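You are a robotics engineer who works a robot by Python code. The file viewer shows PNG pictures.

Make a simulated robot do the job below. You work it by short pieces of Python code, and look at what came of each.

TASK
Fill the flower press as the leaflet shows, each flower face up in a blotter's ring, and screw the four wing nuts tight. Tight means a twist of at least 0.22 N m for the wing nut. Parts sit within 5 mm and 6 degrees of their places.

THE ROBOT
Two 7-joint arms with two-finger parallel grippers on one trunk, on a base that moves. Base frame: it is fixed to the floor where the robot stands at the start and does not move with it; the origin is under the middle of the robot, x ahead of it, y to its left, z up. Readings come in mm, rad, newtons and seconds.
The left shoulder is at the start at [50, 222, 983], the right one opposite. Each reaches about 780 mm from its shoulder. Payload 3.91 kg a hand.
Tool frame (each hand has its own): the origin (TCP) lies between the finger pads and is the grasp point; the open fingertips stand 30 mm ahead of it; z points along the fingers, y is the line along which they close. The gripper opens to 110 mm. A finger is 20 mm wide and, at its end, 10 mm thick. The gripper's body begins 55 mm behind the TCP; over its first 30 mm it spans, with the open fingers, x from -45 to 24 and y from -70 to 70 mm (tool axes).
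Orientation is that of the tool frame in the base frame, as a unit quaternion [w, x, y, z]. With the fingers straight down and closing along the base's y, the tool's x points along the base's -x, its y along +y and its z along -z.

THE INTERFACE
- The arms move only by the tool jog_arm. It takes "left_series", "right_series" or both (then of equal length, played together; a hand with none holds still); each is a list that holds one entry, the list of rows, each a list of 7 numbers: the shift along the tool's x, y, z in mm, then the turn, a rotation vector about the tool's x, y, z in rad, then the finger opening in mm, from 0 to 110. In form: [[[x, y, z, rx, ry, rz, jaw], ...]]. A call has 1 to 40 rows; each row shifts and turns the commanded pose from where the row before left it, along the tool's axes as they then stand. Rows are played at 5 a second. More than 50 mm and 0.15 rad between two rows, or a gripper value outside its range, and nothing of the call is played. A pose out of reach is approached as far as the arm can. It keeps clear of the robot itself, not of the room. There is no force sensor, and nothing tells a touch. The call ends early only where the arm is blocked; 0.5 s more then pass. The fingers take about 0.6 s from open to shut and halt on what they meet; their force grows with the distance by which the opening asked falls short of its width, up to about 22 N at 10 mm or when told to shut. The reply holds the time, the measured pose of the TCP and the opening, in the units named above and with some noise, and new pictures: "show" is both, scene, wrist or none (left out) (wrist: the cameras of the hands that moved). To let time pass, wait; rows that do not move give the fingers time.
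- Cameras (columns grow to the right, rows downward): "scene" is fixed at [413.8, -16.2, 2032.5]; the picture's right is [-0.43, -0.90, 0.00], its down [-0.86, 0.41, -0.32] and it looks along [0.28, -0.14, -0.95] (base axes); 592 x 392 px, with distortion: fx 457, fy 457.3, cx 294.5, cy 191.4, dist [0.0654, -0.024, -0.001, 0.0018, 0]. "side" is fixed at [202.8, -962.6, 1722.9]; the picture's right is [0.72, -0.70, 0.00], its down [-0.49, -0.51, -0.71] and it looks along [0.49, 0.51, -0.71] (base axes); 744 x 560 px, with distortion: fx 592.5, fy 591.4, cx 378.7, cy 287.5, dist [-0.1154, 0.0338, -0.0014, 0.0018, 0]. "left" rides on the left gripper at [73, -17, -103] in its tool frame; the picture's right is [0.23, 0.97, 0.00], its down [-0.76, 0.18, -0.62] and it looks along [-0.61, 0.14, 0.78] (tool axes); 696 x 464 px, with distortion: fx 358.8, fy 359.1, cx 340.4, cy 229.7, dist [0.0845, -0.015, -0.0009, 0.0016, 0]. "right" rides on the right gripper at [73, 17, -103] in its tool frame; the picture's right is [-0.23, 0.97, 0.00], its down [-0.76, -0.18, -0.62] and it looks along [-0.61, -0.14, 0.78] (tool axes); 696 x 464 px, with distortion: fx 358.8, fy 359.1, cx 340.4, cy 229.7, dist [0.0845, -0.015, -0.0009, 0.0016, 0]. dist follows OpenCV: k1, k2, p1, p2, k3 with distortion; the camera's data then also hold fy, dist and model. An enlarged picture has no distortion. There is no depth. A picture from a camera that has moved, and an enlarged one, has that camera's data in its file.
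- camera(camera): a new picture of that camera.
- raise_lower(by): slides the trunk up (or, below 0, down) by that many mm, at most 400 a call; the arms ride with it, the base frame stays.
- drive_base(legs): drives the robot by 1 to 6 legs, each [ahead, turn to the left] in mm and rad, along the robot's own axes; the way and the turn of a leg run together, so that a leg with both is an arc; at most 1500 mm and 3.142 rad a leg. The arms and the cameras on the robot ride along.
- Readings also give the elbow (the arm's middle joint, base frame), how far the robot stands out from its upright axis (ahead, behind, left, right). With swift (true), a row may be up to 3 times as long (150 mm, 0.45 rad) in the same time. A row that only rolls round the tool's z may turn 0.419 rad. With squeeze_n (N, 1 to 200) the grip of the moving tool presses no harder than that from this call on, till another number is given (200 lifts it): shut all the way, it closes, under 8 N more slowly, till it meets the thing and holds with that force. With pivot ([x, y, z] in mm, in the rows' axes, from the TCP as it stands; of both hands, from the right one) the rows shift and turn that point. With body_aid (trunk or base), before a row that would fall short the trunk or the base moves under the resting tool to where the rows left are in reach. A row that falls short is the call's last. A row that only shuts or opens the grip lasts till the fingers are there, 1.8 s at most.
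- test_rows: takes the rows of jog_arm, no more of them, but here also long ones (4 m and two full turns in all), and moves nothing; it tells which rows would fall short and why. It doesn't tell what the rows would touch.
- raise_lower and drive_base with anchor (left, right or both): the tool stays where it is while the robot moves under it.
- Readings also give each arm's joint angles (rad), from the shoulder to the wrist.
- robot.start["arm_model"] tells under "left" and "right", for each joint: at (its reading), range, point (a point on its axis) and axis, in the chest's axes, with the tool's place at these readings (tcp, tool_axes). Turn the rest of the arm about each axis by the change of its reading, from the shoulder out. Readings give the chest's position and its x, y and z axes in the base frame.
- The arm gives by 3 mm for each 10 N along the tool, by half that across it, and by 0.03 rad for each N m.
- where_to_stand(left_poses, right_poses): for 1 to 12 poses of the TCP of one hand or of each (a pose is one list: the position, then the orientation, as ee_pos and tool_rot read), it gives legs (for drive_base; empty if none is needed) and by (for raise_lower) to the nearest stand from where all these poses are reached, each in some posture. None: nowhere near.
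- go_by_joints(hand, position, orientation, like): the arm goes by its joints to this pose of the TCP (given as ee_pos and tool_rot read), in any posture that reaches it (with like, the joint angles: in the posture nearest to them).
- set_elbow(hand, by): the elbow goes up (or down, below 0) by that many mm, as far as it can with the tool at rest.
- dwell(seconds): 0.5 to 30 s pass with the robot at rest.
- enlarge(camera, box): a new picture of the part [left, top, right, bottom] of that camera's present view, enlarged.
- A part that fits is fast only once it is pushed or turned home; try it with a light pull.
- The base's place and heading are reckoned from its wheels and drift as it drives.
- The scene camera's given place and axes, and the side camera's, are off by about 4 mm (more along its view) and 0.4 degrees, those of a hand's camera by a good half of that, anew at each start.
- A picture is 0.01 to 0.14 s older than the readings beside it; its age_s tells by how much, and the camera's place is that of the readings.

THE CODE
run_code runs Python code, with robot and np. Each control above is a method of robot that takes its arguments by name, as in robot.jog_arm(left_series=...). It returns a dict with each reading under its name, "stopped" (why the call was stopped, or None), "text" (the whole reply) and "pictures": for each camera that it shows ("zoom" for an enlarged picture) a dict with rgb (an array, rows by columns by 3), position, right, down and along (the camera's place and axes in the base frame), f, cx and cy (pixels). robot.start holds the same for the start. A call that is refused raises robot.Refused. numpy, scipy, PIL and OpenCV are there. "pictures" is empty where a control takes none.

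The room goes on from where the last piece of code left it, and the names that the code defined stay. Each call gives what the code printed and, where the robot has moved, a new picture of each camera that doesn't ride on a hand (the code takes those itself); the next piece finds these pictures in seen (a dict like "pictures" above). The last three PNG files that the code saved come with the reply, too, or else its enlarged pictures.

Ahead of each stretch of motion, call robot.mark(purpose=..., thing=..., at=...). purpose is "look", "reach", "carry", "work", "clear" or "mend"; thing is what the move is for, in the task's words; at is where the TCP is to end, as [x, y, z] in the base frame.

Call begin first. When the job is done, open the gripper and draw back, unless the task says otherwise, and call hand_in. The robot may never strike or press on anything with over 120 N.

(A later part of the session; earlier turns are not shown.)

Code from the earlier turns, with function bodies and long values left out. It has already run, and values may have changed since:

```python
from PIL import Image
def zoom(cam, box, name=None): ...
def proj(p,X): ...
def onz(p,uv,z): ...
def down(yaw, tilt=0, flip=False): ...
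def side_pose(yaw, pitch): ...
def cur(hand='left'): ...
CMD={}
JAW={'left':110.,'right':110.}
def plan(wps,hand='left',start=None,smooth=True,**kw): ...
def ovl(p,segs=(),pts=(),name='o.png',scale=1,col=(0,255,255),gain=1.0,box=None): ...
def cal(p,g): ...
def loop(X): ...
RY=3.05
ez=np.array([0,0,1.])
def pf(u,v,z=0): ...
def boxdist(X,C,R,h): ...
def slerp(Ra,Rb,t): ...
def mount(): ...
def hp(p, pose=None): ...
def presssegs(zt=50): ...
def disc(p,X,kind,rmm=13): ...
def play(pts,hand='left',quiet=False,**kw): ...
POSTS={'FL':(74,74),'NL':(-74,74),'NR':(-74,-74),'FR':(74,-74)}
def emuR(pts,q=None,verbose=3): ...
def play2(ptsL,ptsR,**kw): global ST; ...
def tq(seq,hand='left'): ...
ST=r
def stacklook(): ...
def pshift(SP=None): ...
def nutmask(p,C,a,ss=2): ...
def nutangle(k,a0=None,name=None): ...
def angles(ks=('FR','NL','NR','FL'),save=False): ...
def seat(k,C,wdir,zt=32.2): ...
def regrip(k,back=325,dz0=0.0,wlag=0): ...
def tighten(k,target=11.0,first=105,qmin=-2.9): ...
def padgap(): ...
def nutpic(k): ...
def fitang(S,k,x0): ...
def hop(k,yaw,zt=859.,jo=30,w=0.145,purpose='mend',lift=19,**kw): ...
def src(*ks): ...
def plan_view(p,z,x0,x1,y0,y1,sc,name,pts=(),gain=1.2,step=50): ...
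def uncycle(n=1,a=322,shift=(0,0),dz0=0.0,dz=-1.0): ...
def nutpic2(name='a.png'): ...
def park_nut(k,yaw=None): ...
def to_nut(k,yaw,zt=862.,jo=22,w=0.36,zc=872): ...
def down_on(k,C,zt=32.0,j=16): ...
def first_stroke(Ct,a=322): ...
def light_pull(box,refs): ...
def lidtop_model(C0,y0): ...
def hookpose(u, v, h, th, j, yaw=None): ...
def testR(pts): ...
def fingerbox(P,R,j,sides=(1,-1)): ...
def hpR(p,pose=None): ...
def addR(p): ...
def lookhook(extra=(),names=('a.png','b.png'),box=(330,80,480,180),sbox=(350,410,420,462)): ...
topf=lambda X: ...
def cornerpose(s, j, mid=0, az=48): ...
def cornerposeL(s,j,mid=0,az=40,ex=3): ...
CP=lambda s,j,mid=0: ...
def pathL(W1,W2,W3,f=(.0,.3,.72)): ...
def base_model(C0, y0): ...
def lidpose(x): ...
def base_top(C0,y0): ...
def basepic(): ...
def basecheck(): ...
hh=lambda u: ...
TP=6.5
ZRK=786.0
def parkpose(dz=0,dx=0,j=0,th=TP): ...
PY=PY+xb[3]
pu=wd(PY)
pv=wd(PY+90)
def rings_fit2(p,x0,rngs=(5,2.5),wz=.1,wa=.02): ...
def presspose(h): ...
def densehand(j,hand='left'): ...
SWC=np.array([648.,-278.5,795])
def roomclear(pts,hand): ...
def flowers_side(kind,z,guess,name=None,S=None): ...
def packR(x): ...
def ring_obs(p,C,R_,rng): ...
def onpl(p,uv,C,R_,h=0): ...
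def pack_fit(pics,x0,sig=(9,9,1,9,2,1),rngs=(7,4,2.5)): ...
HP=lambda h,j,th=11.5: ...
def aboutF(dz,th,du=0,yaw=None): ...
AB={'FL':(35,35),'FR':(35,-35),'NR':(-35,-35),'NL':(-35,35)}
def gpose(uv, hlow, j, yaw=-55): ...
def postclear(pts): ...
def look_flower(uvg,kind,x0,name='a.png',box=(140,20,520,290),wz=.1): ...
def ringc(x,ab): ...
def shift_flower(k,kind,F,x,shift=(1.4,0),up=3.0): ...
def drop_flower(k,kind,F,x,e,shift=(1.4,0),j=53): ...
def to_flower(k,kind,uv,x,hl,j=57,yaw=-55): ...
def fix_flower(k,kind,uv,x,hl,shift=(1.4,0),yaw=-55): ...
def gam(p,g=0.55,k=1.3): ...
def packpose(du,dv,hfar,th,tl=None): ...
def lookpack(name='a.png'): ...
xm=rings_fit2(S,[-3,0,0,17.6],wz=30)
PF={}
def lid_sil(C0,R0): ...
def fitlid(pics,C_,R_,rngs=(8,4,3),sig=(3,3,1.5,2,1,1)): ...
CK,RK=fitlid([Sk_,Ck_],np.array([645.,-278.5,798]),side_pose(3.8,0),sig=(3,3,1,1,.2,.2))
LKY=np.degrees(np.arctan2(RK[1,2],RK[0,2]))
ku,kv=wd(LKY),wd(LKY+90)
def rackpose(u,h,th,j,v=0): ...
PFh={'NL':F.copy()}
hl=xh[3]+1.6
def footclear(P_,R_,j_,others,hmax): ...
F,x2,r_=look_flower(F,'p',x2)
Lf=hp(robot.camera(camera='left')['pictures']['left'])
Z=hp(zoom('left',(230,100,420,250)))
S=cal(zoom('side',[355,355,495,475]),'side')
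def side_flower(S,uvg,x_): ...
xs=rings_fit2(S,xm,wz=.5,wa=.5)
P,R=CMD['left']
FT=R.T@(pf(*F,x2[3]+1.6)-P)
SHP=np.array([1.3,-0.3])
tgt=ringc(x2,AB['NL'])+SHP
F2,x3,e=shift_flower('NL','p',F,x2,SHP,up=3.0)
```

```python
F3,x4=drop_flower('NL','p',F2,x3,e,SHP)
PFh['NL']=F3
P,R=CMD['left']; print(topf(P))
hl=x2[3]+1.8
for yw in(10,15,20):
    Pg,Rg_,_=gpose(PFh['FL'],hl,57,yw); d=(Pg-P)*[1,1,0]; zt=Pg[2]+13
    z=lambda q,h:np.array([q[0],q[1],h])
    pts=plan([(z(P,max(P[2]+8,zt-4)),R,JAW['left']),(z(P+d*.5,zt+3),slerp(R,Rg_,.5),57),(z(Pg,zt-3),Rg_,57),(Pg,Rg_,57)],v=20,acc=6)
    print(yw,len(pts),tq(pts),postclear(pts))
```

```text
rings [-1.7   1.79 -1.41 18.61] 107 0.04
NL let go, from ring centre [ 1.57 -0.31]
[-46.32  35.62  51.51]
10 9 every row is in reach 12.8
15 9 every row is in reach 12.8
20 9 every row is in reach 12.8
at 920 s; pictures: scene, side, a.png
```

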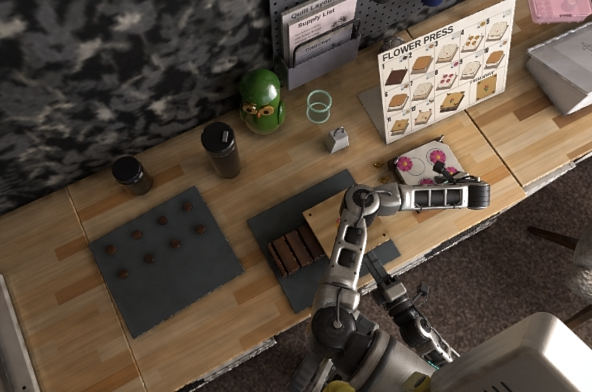

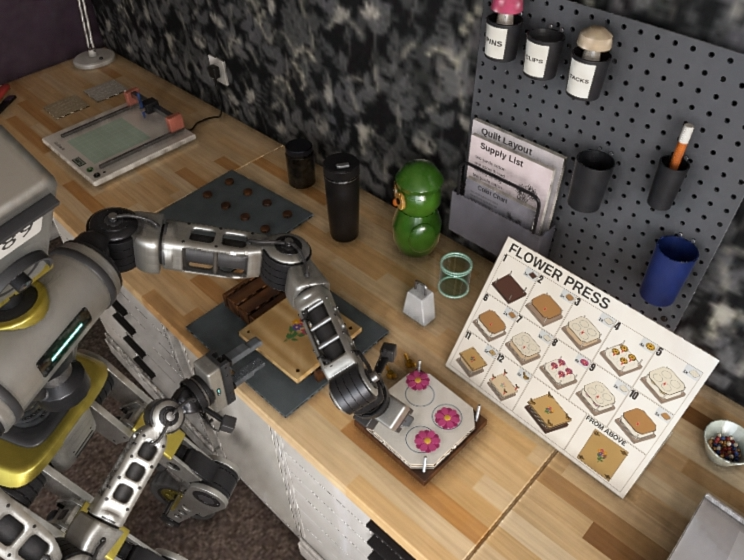

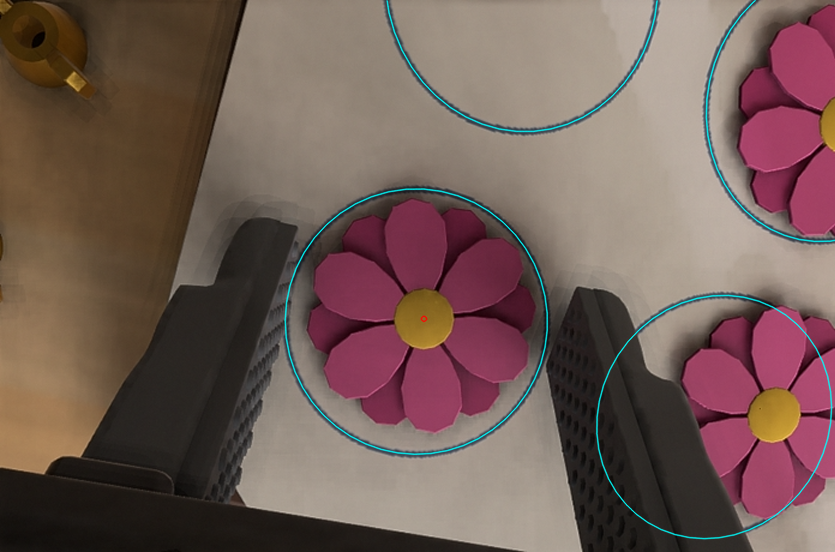

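```python
yw=22; hd=np.array([np.cos(np.radians(yw-PY)),np.sin(np.radians(yw-PY))])
uvg=PFh['FL']+1.2*hd
Pg,Rg_,_=gpose(uvg,hl,57,yw); d=(Pg-P)*[1,1,0]; zt=Pg[2]+13
pts=plan([(z(P,max(P[2]+8,zt-4)),R,JAW['left']),(z(P+d*.5,zt+3),slerp(R,Rg_,.5),57),(z(Pg,zt-3),Rg_,57),(Pg,Rg_,57)],v=20,acc=6)
s=tq(pts); pc=postclear(pts); print(len(pts),s,pc); assert 'every' in s and pc>5
robot.mark(purpose='mend',thing='pink flower',at=[float(v) for v in Pg])
play(pts,quiet=True)
F,x5,r_=look_flower(PFh['FL'],'p',x4,box=(140,20,620,340)); print('flower off the pads',F-uvg,'along heading',(F-uvg)@hd,'tip over blotter',hl-x5[3])
```

```text
9 every row is in reach 12.8
few ring points 14
flower off the pads [-1.69 -0.01] along heading -1.5840613813451512 tip over blotter 1.9342230948020323
at 922 s; pictures: scene, side, a.png
```

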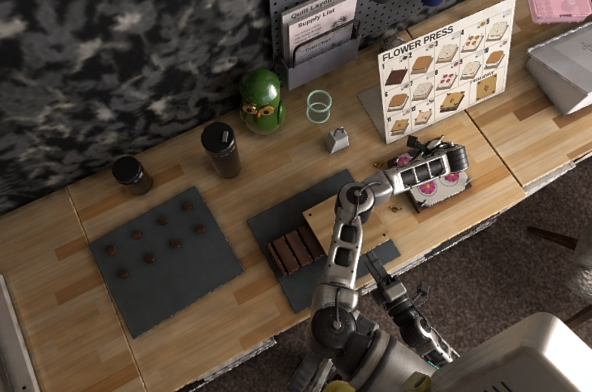

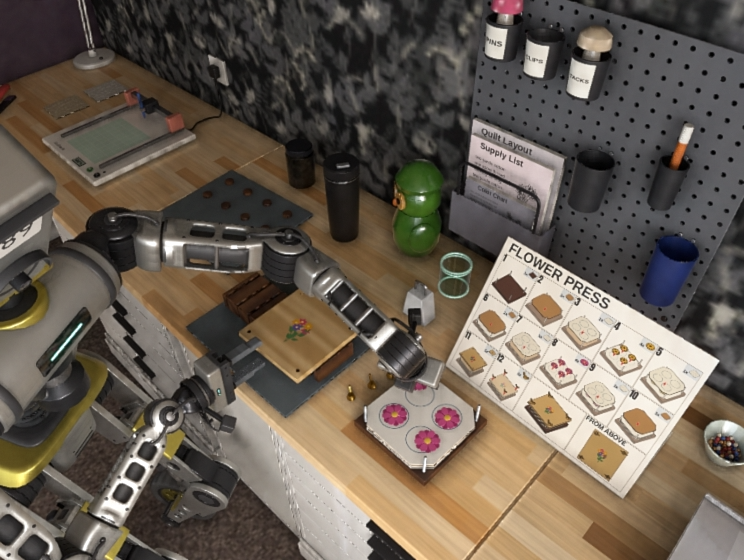

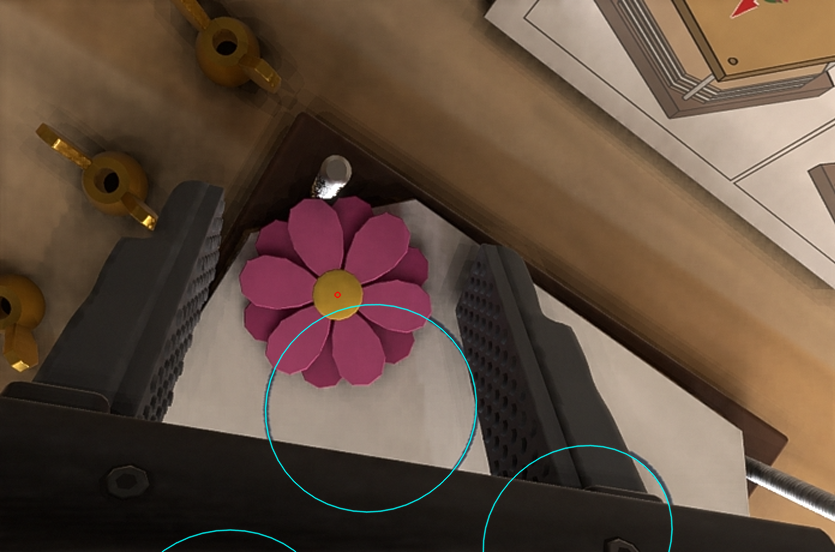

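```python
P,R=CMD['left']
play([(P,R,0)],quiet=True)
F,_,r_=look_flower(F,'p',x4,box=(140,20,620,340),name='b.png'); print('gripped',ST['left_opening'],F)
assert 42<ST['left_opening']<50
robot.mark(purpose='mend',thing='pink flower',at=[float(v) for v in (P+pu*(ringc(x4,AB['FL'])+SHP-F)[0]+pv*(ringc(x4,AB['FL'])+SHP-F)[1])])
F2,x3,e=shift_flower('FL','p',F,x4,SHP,up=3.0)
```

```text
few ring points 13
gripped 45.9 [54.96 59.96]
rings [-1.83  2.14 -1.2  17.51] 50 0.05
FL held, off target by [ 0.23 -0.65] opening 45.9
at 925 s; pictures: scene, side, b.png, a.png
```

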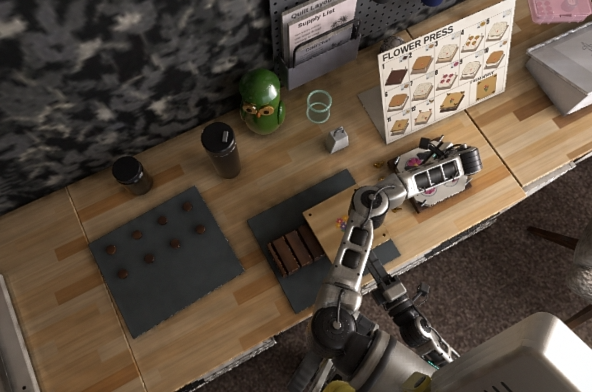

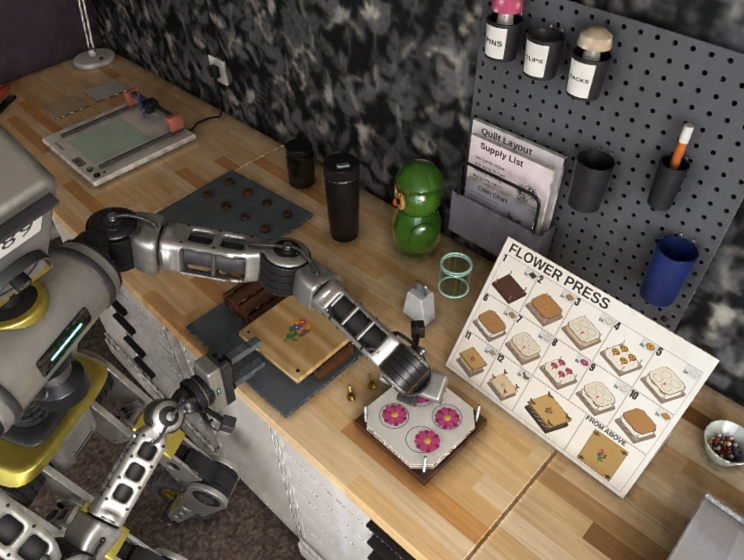

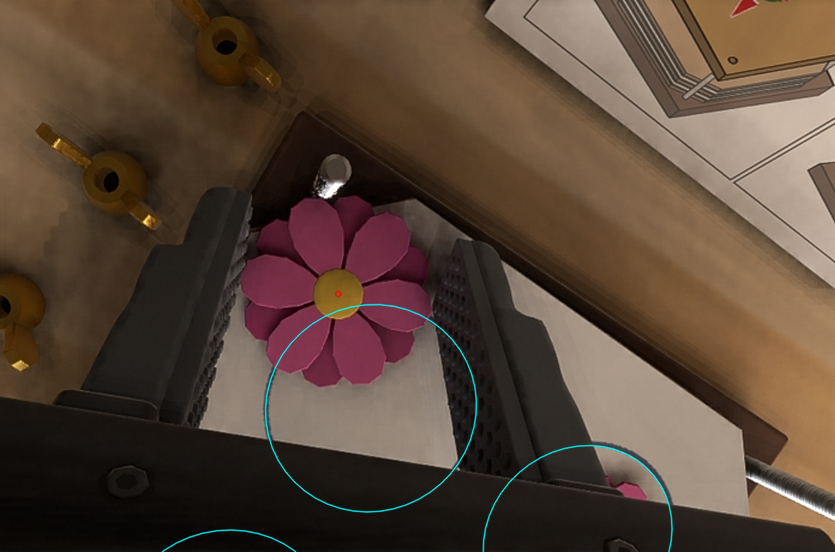

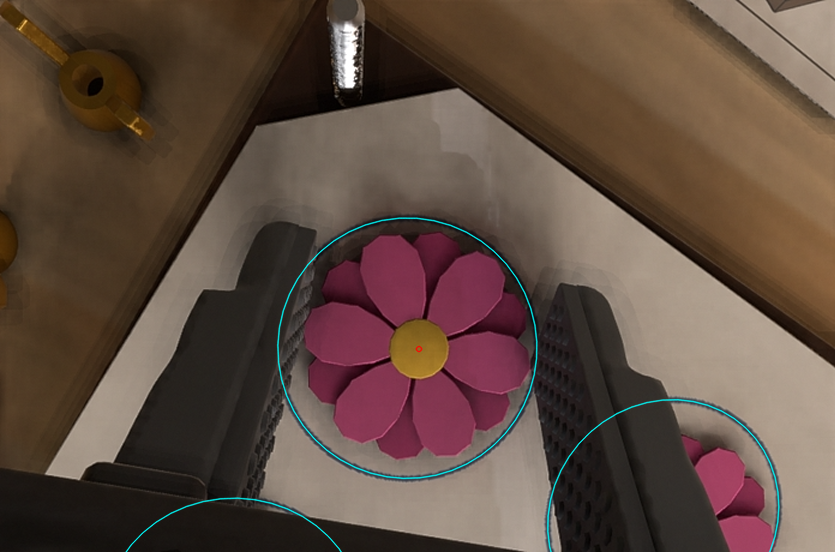

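```python
F3,x5=drop_flower('FL','p',F2,x3,e,SHP); PFh['FL']=F3
for k in('FR','NR'):
    for yw in(22,10,0,-10,-20,-30,-45,-55):
        Pf,Rf,_=gpose(PFh[k],hl,57,yw); Pt,Rt,_=gpose(ringc(x4,AB[k])+SHP,hl,53,yw)
        oth={q:PFh[q] for q in PFh if q!=k}
        print(k,yw,postclear([(Pf,Rf,57)]),postclear([(Pt,Rt,53)]),min(footclear(Pf,Rf,57,oth,x2[3]+6).values()),min(footclear(Pt,Rt,53,oth,x2[3]+6).values()))
```

```text
rings [-1.87  1.98 -1.15 18.15] 63 0.04
FL let go, from ring centre [ 1.59 -0.6 ]
FR 22 13.5 13.5 14.1 11.8
FR 10 19.0 16.4 10.9 9.7
FR 0 25.5 21.8 10.9 10.1
FR -10 31.0 27.8 11.0 10.4
FR -20 28.1 29.2 12.9 12.7
FR -30 30.0 31.8 16.9 16.9
FR -45 43.6 44.3 14.7 17.7
FR -55 37.8 34.8 8.7 12.5
NR 22 29.2 26.2 19.7 11.8
NR 10 22.3 20.2 18.2 9.6
NR 0 17.6 14.1 18.5 10.0
NR -10 12.3 9.5 19.3 10.3
NR -20 7.9 8.5 22.1 12.6
NR -30 2.5 11.3 21.5 16.7
NR -45 6.0 13.5 11.8 20.9
NR -55 7.6 12.9 6.2 15.1
at 925 s; pictures: scene, side, a.png
```

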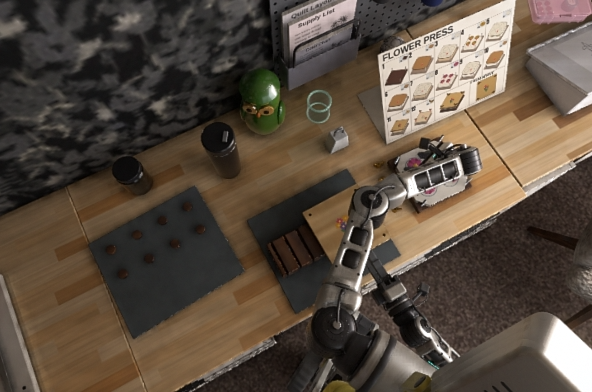

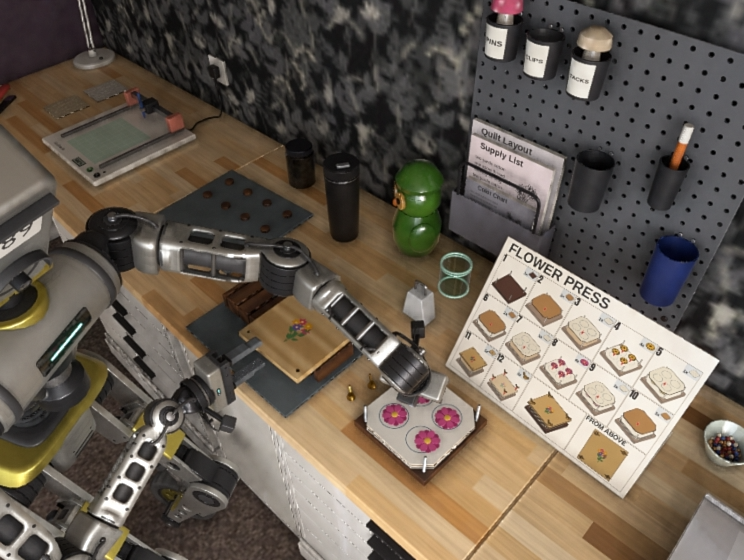

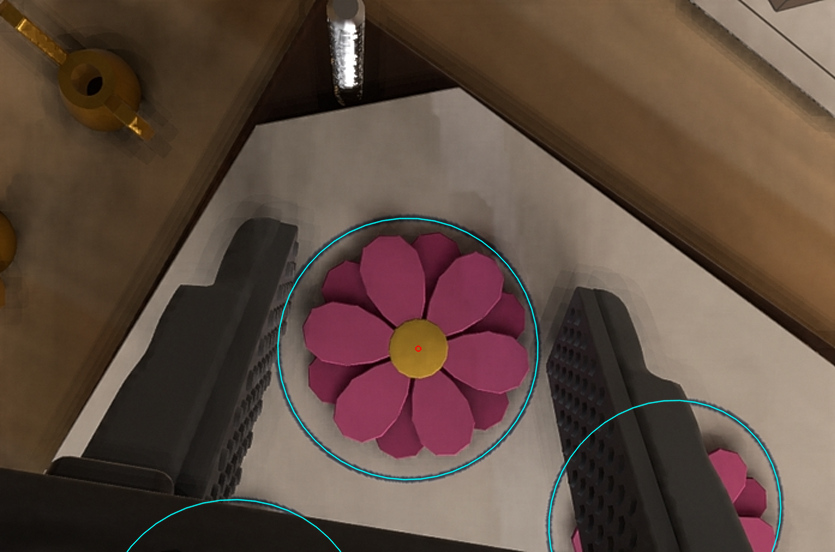

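```python
hl=18.3+1.7
def hdg(yw): return np.array([np.cos(np.radians(yw-PY)),np.sin(np.radians(yw-PY))])
F3,x6=fix_flower('FR','p',PFh['FR']+1.0*hdg(10),x4,hl,shift=SHP,yaw=10); PFh['FR']=F3
```

```text
FR 8 left hand would fall short: row 7 (row 7: the arm is stretched; short by 6.0 mm and 0.017 rad; the last pose is in reach with the trunk moved by -50.0 17.6
Traceback (most recent call last):
  File "code296", line 3, in <module>
    F3,x6=fix_flower('FR','p',PFh['FR']+1.0*hdg(10),x4,hl,shift=SHP,yaw=10); PFh['FR']=F3
          ~~~~~~~~~~^^^^^^^^^^^^^^^^^^^^^^^^^^^^^^^^^^^^^^^^^^^^^^^^^^^^^^^
  File "code272", line 13, in fix_flower
    F,x=to_flower(k,kind,uv,x,hl,yaw=yaw); assert 42<ST['left_opening']<50
        ~~~~~~~~~^^^^^^^^^^^^^^^^^^^^^^^^
  File "code272", line 5, in to_flower
    s=tq(pts); pc=postclear(pts); print(k,len(pts),s,pc); assert 'every' in s and pc>3
                                                                 ^^^^^^^^^^^^^^^^^^^^^
AssertionError
at 925 s; pictures: scene, side
```

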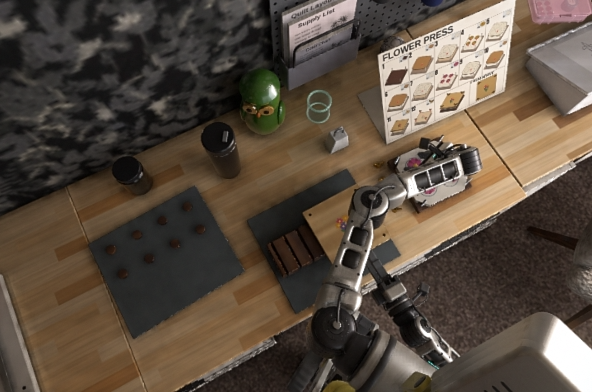

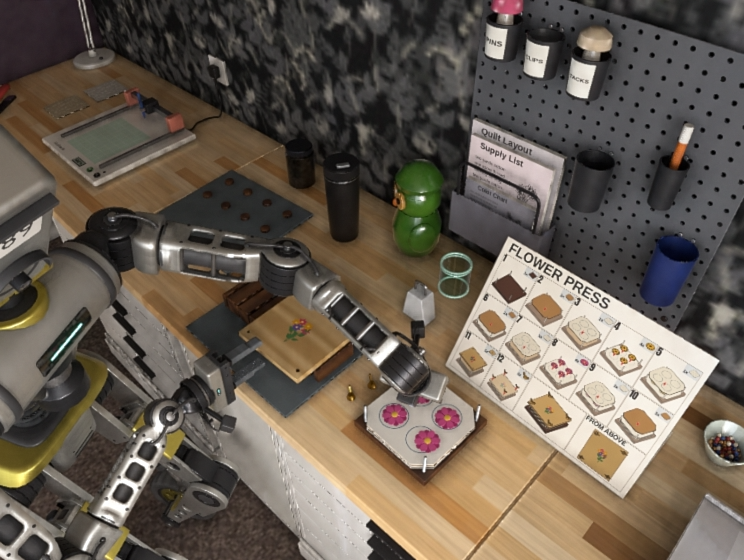

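```python
def flpath(P,R,j0,uv,hl,yaw,j=57):
    Pg,Rg_,_=gpose(uv,hl,j,yaw); d=(Pg-P)*[1,1,0]; zt=Pg[2]+13
    z=lambda q,h:np.array([q[0],q[1],h])
    return plan([(z(P,max(P[2]+8,zt-4)),R,j0),(z(P+d*.5,zt+3),slerp(R,Rg_,.5),j),(z(Pg,zt-3),Rg_,j),(Pg,Rg_,j)],start=(P,R,j0),v=20,acc=6)
P,R=CMD['left']
for y1 in(-10,-25,-40):
    a=flpath(P,R,53,PFh['FR'],hl,y1); Pt,Rt,_=gpose(ringc(x4,AB['FR'])+SHP,hl,53,y1)
    print('FR',y1,len(a),tq(a+[(Pt,Rt,53)])[:120],postclear(a))
    for y2 in(-10,-45,-55):
        b=flpath(Pt,Rt,53,PFh['NR'],hl,y2); print('     NR',y2,len(b),tq(a+[(Pt,Rt,53)]+b)[:120],postclear(b))
```

```text
FR -10 8 every row is in reach 27.8
     NR -10 7 every row is in reach 11.9
     NR -45 8 every row is in reach 5.8
     NR -55 9 every row is in reach 7.6
FR -25 10 every row is in reach 27.2
     NR -10 7 every row is in reach 11.9
     NR -45 7 every row is in reach 5.8
     NR -55 8 every row is in reach 7.6
FR -40 12 every row is in reach 25.9
     NR -10 8 every row is in reach 11.9
     NR -45 7 every row is in reach 5.8
     NR -55 7 every row is in reach 7.6
at 925 s; pictures: scene, side
```

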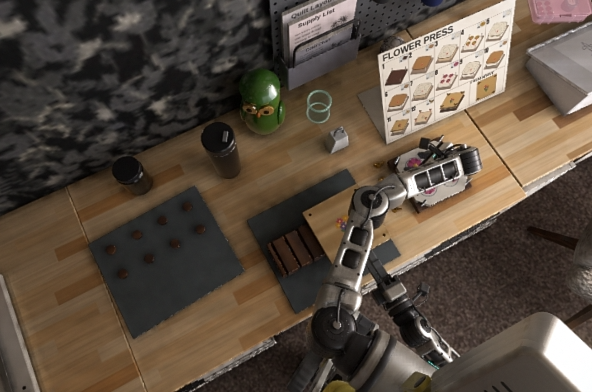

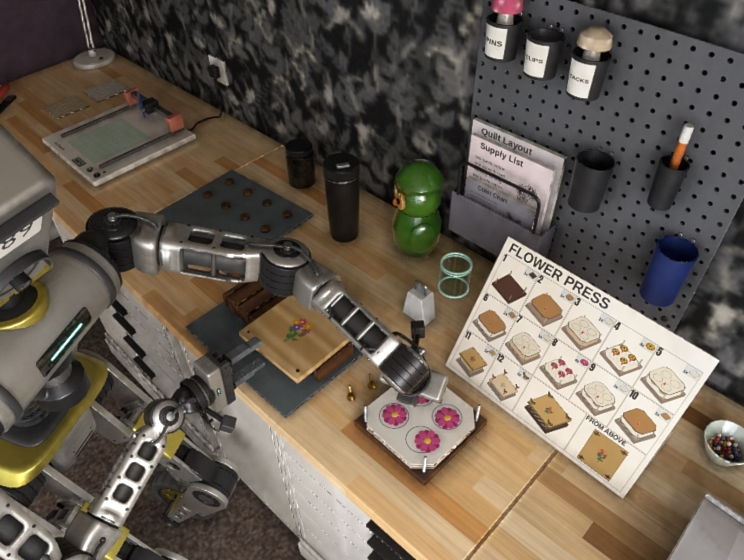

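```python
F3,x6=fix_flower('FR','p',PFh['FR']+1.0*hdg(-30),x4,hl,shift=SHP,yaw=-30); PFh['FR']=F3
```

```text
FR 10 every row is in reach 26.5
rings [-2.14  0.37  0.   18.37] 45 0.05
   before grip: flower off the pads by [-0.79 -0.03] tip over blotter 1.63
few ring points 13
   gripped 46.5 [ 30.43 -36.98]
few ring points 9
FR held, off target by [-0.02 -0.02] opening 46.5
few ring points 5
FR let go, from ring centre [0.63 0.03]
at 930 s; pictures: scene, side, a.png
```

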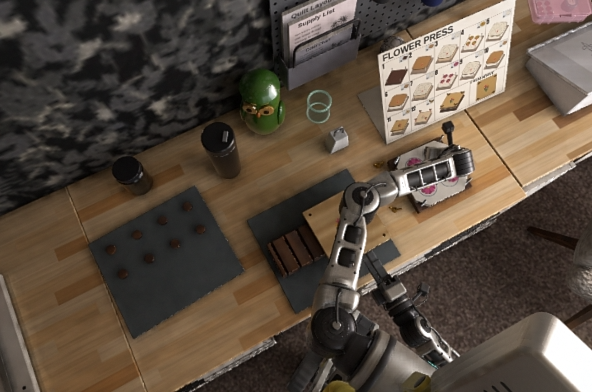

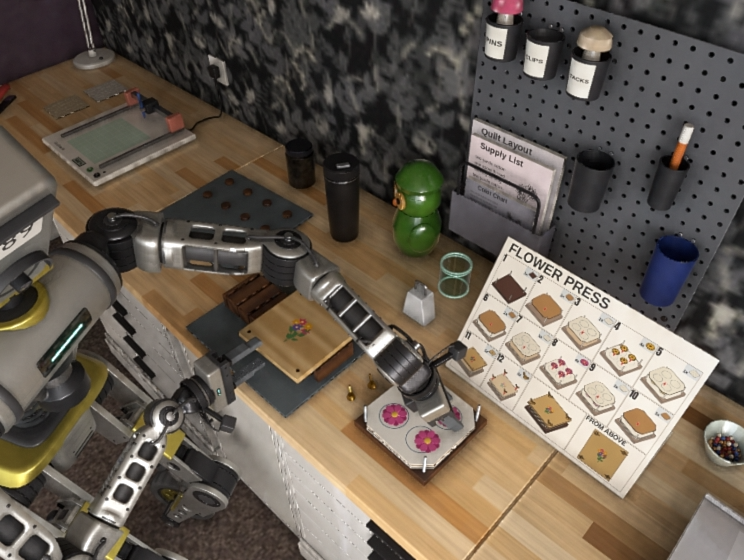

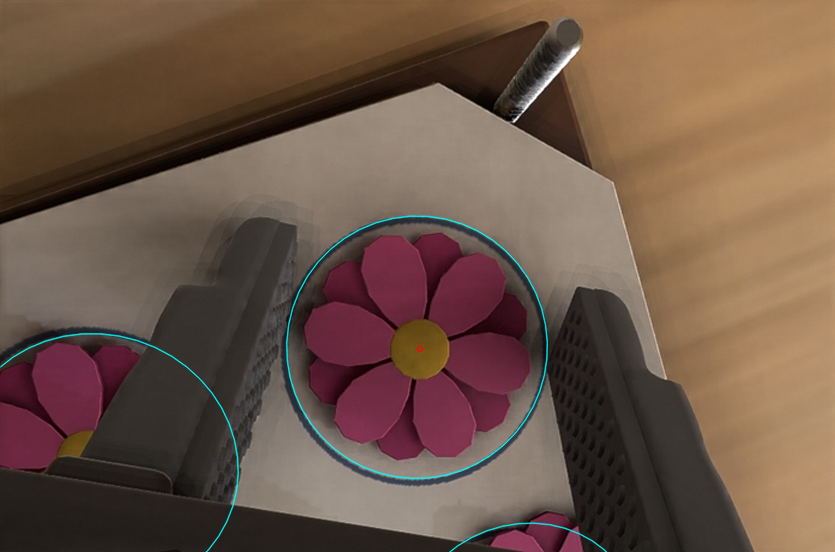

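```python
F3,x7=fix_flower('NR','p',PFh['NR']+1.0*hdg(-10),x4,hl,shift=SHP,yaw=-10); PFh['NR']=F3
```

```text
NR 8 every row is in reach 12.8
rings [-1.33  1.19 -1.25 19.46] 93 0.06
   before grip: flower off the pads by [-0.78 -0.5 ] tip over blotter 0.54
rings [-1.43  1.05 -1.29 18.23] 92 0.06
   gripped 45.0 [-37.15 -41.93]
rings [-0.85  1.79 -1.22 18.23] 97 0.05
NR held, off target by [-0.65 -0.72] opening 45.0
rings [-0.93  1.48 -1.24 19.54] 104 0.04
NR let go, from ring centre [1.74 0.19]
at 936 s; pictures: scene, side, a.png
```

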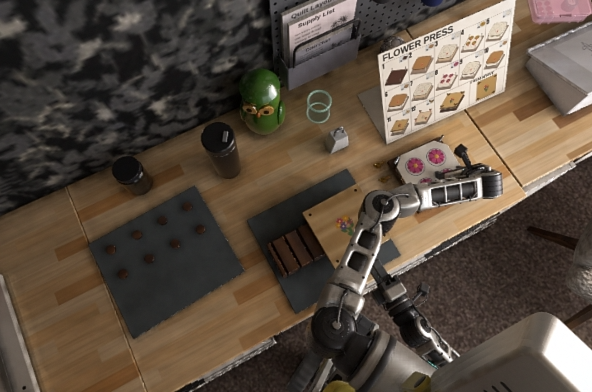

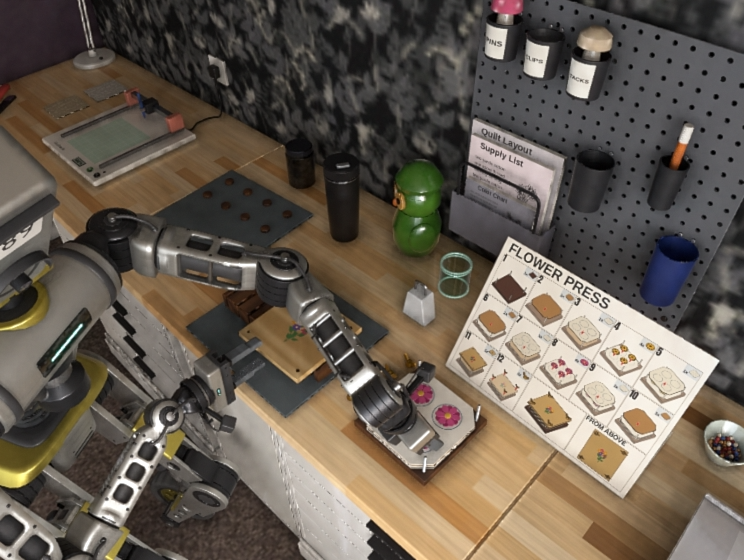

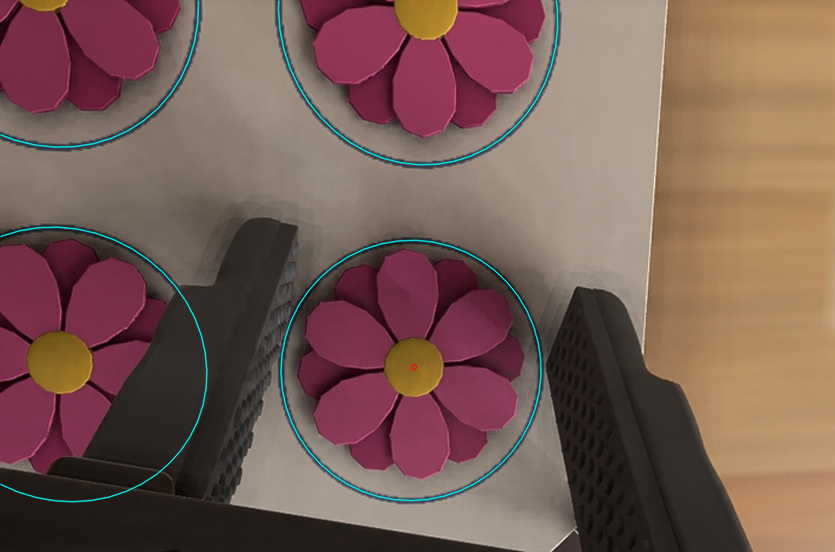

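```python
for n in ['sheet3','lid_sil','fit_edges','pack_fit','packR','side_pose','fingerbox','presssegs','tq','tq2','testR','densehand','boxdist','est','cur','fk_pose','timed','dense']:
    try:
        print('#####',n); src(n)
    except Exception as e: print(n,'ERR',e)
print(CK,LKY,RY,ZRK,TP,SWC,CMD['right'][0],cur('right')[0])
Rr=hpR(robot.camera(camera='right')['pictures']['right']); Image.fromarray(Rr['rgb']).save('b.png')
```

```text
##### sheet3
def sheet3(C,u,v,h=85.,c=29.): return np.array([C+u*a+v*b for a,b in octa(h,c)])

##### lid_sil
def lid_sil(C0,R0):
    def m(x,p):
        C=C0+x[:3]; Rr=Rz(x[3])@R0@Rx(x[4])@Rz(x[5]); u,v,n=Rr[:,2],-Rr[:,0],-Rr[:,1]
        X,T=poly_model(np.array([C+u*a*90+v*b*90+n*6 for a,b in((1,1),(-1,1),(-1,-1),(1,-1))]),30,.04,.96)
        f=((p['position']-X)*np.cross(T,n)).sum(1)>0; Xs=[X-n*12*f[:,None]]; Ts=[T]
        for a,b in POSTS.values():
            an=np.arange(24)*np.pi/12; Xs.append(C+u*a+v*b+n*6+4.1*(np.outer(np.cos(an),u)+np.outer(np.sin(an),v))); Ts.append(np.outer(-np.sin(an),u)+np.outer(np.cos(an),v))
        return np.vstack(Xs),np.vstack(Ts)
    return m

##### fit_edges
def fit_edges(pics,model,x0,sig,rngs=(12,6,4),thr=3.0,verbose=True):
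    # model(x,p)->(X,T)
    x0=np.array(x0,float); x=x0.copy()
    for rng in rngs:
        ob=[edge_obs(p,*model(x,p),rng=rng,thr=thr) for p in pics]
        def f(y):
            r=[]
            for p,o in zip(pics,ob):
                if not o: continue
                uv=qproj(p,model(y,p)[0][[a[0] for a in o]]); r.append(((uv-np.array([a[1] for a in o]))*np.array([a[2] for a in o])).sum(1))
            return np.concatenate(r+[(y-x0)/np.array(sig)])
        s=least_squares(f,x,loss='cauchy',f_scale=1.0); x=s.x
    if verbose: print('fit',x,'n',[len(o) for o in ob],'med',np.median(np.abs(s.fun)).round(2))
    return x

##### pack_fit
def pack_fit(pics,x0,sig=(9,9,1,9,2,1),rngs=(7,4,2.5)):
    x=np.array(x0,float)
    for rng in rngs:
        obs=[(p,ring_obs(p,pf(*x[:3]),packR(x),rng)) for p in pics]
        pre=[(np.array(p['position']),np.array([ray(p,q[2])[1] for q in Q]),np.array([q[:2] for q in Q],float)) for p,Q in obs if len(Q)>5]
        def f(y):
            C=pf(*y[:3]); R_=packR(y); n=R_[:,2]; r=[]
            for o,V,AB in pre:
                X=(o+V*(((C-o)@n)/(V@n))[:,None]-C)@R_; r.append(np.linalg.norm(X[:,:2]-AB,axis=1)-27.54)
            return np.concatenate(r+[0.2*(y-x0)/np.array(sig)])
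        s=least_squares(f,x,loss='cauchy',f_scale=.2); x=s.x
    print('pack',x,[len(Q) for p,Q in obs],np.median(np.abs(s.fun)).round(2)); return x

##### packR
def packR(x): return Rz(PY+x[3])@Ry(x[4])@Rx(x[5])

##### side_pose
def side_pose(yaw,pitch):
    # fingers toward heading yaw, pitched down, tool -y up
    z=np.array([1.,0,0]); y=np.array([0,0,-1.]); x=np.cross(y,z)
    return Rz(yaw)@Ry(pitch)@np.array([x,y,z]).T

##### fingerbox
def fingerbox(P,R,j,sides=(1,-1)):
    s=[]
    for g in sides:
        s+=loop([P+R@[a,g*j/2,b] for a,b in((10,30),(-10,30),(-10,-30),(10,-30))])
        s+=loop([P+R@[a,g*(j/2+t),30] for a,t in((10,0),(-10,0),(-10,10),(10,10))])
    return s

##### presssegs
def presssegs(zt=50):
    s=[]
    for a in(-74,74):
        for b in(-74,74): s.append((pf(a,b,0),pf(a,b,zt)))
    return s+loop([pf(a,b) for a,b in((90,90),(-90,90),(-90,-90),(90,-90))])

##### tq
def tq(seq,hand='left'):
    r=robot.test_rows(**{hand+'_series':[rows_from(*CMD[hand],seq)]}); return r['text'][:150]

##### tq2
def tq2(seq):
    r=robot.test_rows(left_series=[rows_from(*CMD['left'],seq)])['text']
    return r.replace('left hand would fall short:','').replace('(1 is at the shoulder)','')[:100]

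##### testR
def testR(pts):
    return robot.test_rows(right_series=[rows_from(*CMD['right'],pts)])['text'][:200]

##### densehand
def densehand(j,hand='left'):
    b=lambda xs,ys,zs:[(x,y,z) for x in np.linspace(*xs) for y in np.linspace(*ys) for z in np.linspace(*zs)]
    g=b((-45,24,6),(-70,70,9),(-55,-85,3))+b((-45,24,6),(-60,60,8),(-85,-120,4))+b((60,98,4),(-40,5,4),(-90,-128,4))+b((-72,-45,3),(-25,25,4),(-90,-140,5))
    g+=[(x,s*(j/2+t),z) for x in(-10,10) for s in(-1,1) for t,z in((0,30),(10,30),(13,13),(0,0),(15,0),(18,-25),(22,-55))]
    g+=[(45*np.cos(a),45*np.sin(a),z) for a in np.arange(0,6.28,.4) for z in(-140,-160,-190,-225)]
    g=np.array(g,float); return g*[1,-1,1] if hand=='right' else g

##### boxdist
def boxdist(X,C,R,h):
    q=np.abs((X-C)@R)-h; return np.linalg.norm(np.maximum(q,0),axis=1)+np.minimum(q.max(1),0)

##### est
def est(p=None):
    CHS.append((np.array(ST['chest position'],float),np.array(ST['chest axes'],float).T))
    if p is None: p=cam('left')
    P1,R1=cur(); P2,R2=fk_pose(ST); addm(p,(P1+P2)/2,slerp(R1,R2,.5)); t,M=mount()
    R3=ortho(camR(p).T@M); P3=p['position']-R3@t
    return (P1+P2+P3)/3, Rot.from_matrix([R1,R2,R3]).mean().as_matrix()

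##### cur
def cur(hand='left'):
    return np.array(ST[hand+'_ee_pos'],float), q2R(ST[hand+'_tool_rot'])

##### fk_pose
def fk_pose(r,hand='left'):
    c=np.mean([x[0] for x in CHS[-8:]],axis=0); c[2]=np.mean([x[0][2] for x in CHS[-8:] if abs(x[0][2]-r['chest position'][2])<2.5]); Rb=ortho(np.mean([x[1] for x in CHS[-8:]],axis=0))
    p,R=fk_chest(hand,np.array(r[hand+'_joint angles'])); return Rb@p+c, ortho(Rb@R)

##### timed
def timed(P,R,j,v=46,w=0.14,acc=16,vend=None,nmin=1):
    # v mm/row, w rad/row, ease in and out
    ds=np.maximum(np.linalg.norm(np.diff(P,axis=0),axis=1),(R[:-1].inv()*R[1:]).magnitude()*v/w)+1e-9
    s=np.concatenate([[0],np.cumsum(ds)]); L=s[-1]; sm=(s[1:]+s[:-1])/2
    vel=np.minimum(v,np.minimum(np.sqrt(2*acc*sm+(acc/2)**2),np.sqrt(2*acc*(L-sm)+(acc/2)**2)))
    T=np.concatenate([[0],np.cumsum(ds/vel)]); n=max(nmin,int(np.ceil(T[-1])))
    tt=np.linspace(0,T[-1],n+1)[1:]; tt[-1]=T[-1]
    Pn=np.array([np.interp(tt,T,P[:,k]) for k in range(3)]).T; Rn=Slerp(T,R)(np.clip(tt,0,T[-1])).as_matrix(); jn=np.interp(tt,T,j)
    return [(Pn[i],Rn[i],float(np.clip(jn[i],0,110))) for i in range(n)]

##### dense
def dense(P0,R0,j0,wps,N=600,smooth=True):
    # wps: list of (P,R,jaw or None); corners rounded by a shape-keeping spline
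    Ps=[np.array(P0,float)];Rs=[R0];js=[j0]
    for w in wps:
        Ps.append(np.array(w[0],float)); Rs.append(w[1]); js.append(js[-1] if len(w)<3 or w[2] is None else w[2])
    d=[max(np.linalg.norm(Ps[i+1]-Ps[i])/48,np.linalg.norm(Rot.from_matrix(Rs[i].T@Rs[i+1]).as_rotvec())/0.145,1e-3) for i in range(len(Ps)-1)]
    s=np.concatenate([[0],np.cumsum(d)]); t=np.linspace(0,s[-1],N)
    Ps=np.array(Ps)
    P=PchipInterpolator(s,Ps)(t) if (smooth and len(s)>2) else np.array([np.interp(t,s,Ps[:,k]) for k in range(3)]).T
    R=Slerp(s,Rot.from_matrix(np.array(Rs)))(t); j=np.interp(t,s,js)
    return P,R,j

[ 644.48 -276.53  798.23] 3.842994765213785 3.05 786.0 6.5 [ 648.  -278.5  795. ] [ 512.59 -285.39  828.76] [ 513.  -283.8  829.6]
at 936 s; pictures: b.png
```

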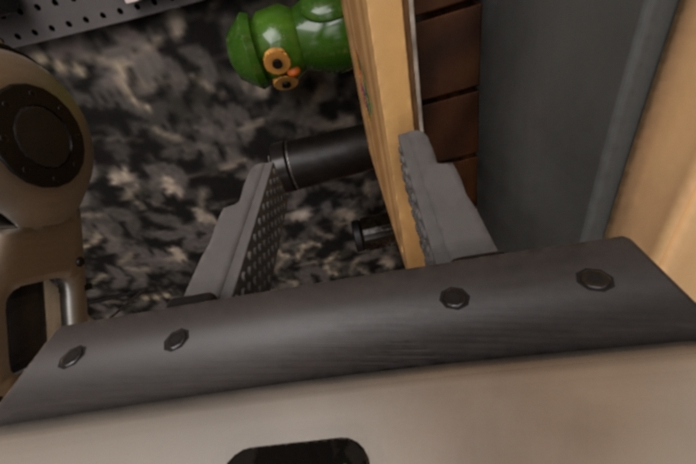

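```python
tM,MM=mount(); L0=robot.camera(camera='left')['pictures']['left']
def seesL(P,R,j,Xs):
    p=hp(L0,(P,R)); out=[]
    for X in Xs:
        uv=proj(p,X)[0]; line=240+(uv[0]-35)*90/585
        m=min(uv[0]-5,690-uv[0],uv[1]-5,line-uv[1])
        ray_=np.linspace(p['position'],X,120); T=(ray_-P)@R
        dmin=min(boxdist(T,np.array([0,s*(j/2+9),-12.]),np.eye(3),[11,10,43]).min() for s in(-1,1))
        out.append(min(m,dmin*3))
    return np.array(out)
HOL=[pf(a,b,h) for a,b in POSTS.values() for h in(45,62)]
res=[]
for yw in(0,-10,-20,-80,-90,-55,-45):
  for hz in(150,170,190,210,240):
    for du in range(-60,61,10):
      for dv in range(-60,61,10):
        for j in(0,):
            R_=down(yw,30,True); P_=pf(du,dv,hz); s=seesL(P_,R_,j,HOL); res.append((s.min(),yw,hz,du,dv,j))
res.sort(reverse=True)
for yw in(0,-10,-20,-80,-90,-55,-45):
    for hz in(150,170,190,210,240):
        b=[r for r in res if r[1]==yw and r[2]==hz][0]; print(np.round(b,1))
```

```text
[ -2.9   0.  150.  -20.   50.    0. ]
[  6.3   0.  170.  -20.   40.    0. ]
[ 12.5   0.  190.  -20.   30.    0. ]
[ 11.6   0.  210.  -30.   30.    0. ]
[  9.4   0.  240.  -50.   30.    0. ]
[-11. -10. 150. -30.  40.   0.]
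[  4.8 -10.  170.  -30.   30.    0. ]
[ 15.9 -10.  190.  -30.   20.    0. ]
[ 15.7 -10.  210.  -30.   20.    0. ]
[ 13.9 -10.  240.  -50.   20.    0. ]
[-16.4 -20.  150.  -20.   40.    0. ]
[-10. -20. 170. -30.  10.   0.]
[  2.6 -20.  190.  -30.   20.    0. ]
[  8.9 -20.  210.  -30.   10.    0. ]
[ 10.2 -20.  240.  -40.   10.    0. ]
[-16.8 -80.  150.   50.   30.    0. ]
[ -4.5 -80.  170.   40.   30.    0. ]
[  3.8 -80.  190.   40.   30.    0. ]
[  9.7 -80.  210.   40.   40.    0. ]
[  7.9 -80.  240.   40.   50.    0. ]
[ -2.9 -90.  150.   50.   20.    0. ]
[  6.3 -90.  170.   40.   20.    0. ]
[ 12.5 -90.  190.   30.   20.    0. ]
[ 11.6 -90.  210.   30.   30.    0. ]
[  9.4 -90.  240.   30.   50.    0. ]
[-35.4 -55.  150.   40.   60.    0. ]
[-23.9 -55.  170.   40.   60.    0. ]
[-11. -55. 190.  30.  60.   0.]
[-10.2 -55.  210.   40.   60.    0. ]
[ -3.4 -55.  240.  -50.  -10.    0. ]
[-36.2 -45.  150.   20.   60.    0. ]
[-25.3 -45.  170.   20.   60.    0. ]
[-14.8 -45.  190.    0.   40.    0. ]
[ -9. -45. 210.   0.  40.   0.]
[ -1.8 -45.  240.  -40.    0.    0. ]
at 936 s; pictures: none, as the robot has not moved
```

```python
def lowpose(u,v,j=14,th=0,h=2):
    R_=side_pose(LKY,th); T_=np.array([CK[0],CK[1],CK[2]-6])+ku*u+kv*v+ez*h; return T_-R_@[0,-j/2,30],R_,j
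P,R=CMD['left']; RV=down(-10,30,True); PV=pf(-30,20,190)
ptsL=plan([(P+ez*14,R,53),(P+ez*45+(PV-P)*[.1,.1,0],R,50),(PV,RV,0)],v=34,acc=9)
print(len(ptsL),tq(ptsL),postclear(ptsL))
ptsR=plan([lowpose(-102,-8)],hand='right',v=12,acc=4); print(len(ptsR),testR(ptsR))
def edgeclear(pts):
    out=[]
    for P_,R_,j_ in pts:
        X=P_+densehand(j_,'right')@R_.T; edge=485-0.053*(X[:,1]+285); dx=edge-X[:,0]; dz=X[:,2]-740-5*(X[:,0]>503)
        out.append(round(float(np.where((dx>0)&(dz>0),np.hypot(dx,dz),np.maximum(dx,dz)).min()),1))
    return out
print(edgeclear(ptsR),edgeclear([lowpose(-86,30),lowpose(-86,0),lowpose(-86,30,14,5)]))
o=emuR(ptsR,verbose=2)
Rr=hpR(robot.camera(camera='right')['pictures']['right'])
ovl(Rr,[(np.array([485+.053*100,-385,740.]),np.array([485-.053*200,-85,740.]))]+loop([CK+ku*a*90+kv*b*90+ez*6 for a,b in((1,1),(-1,1),(-1,-1),(1,-1))]),name='b.png',scale=1.3)
S=cal(zoom('side',[170,260,390,425]),'side'); ovl(S,[(np.array([485+.053*200,-485,740.]),np.array([485-.053*200,-85,740.]))]+loop([CK+ku*a*90+kv*b*90+ez*6 for a,b in((1,1),(-1,1),(-1,-1),(1,-1))]),name='a.png',scale=1.3,gain=1.3)
```

```text
8 every row is in reach 18.4
6 every row is in reach
[36.7, 32.6, 29.4, 26.2, 22.2, 20.2] [11.4, 11.0, 16.4]
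1 [ 513. -286.  825.] [ 0.29  0.12 -1.35  1.88 -0.48 -0.43 -0.8 ] E [  56. -395.  788.] W [ 323. -299.  837.] 0.0
3 [ 513. -289.  808.] [ 0.22  0.12 -1.3   1.81 -0.55 -0.3  -0.79] E [  47. -378.  782.] W [ 323. -302.  815.] 0.0
5 [ 513. -293.  791.] [ 0.14  0.1  -1.23  1.74 -0.61 -0.17 -0.8 ] E [  40. -357.  777.] W [ 324. -305.  792.] 0.0
6 [ 513. -293.  787.] [ 0.12  0.1  -1.21  1.72 -0.62 -0.15 -0.8 ] E [  39. -352.  777.] W [ 324. -306.  787.] 0.0
at 936 s; pictures: scene, side, b.png, a.png
```

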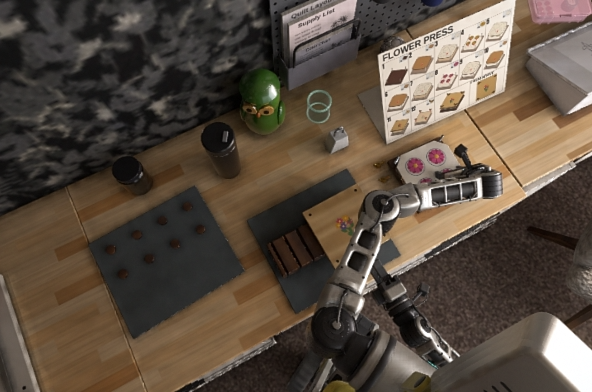

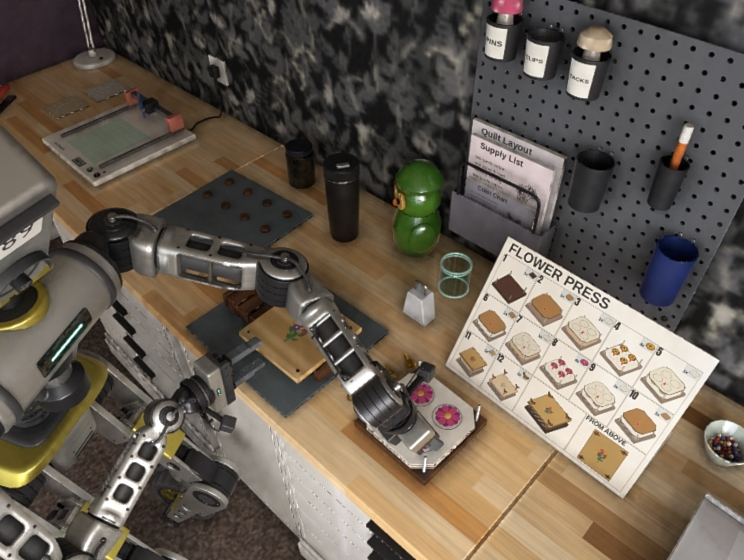

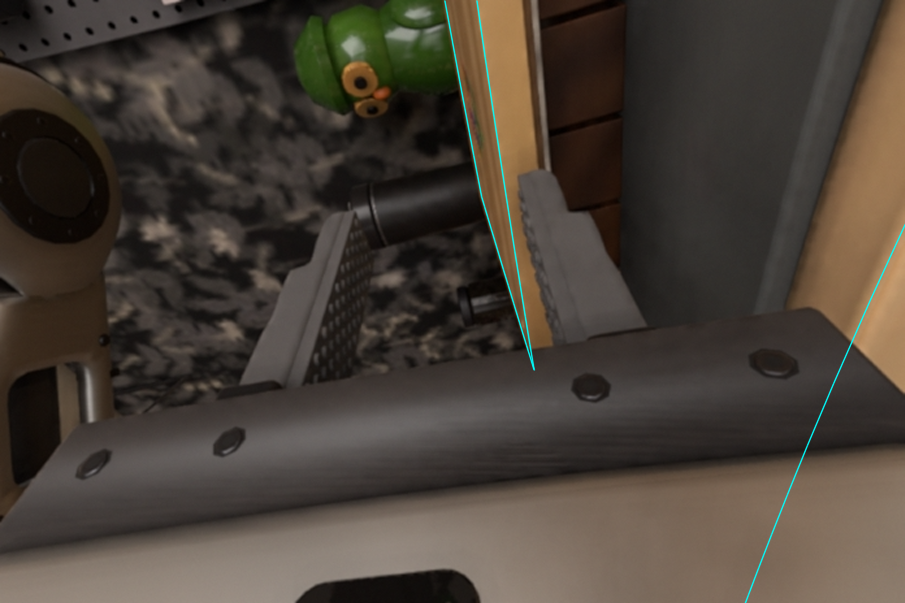

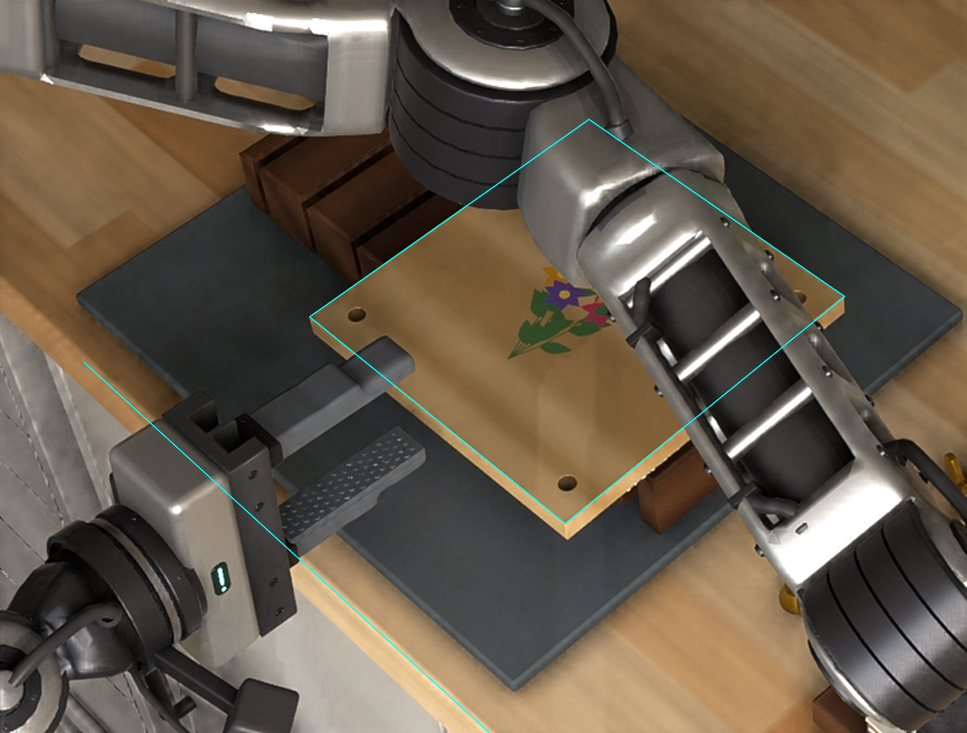

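```python
robot.mark(purpose='mend',thing='lid',at=[float(v) for v in ptsR[-1][0]])
play2(ptsL,[(CMD['right'][0],CMD['right'][1],JAW['right'])]*2+ptsR)
Lf=hp(robot.camera(camera='left')['pictures']['left']); ovl(Lf,presssegs(49.5)[:4],name='c.png',scale=1.3)
Rr=hpR(robot.camera(camera='right')['pictures']['right']); ovl(Rr,[],name='b.png',scale=1.3,gain=1.3)
```

```text
left 938.2 [ 659.4 -559.7  950.1] [1.09 0.55 1.9 ] [-0.34  0.26 -0.19] 19.8 [1.574, 0.471, -1.429, 1.36, 1.021, -1.782, -1.47]
right 938.2 [ 514.1 -294.2  789. ] [ 0.79 -0.84  1.77] [-0.23 -0.01  0.05] 13.8 [0.208, 0.12, -1.295, 1.73, -0.876, -0.216, -0.473]
at 939 s; pictures: scene, side, c.png, b.png
```

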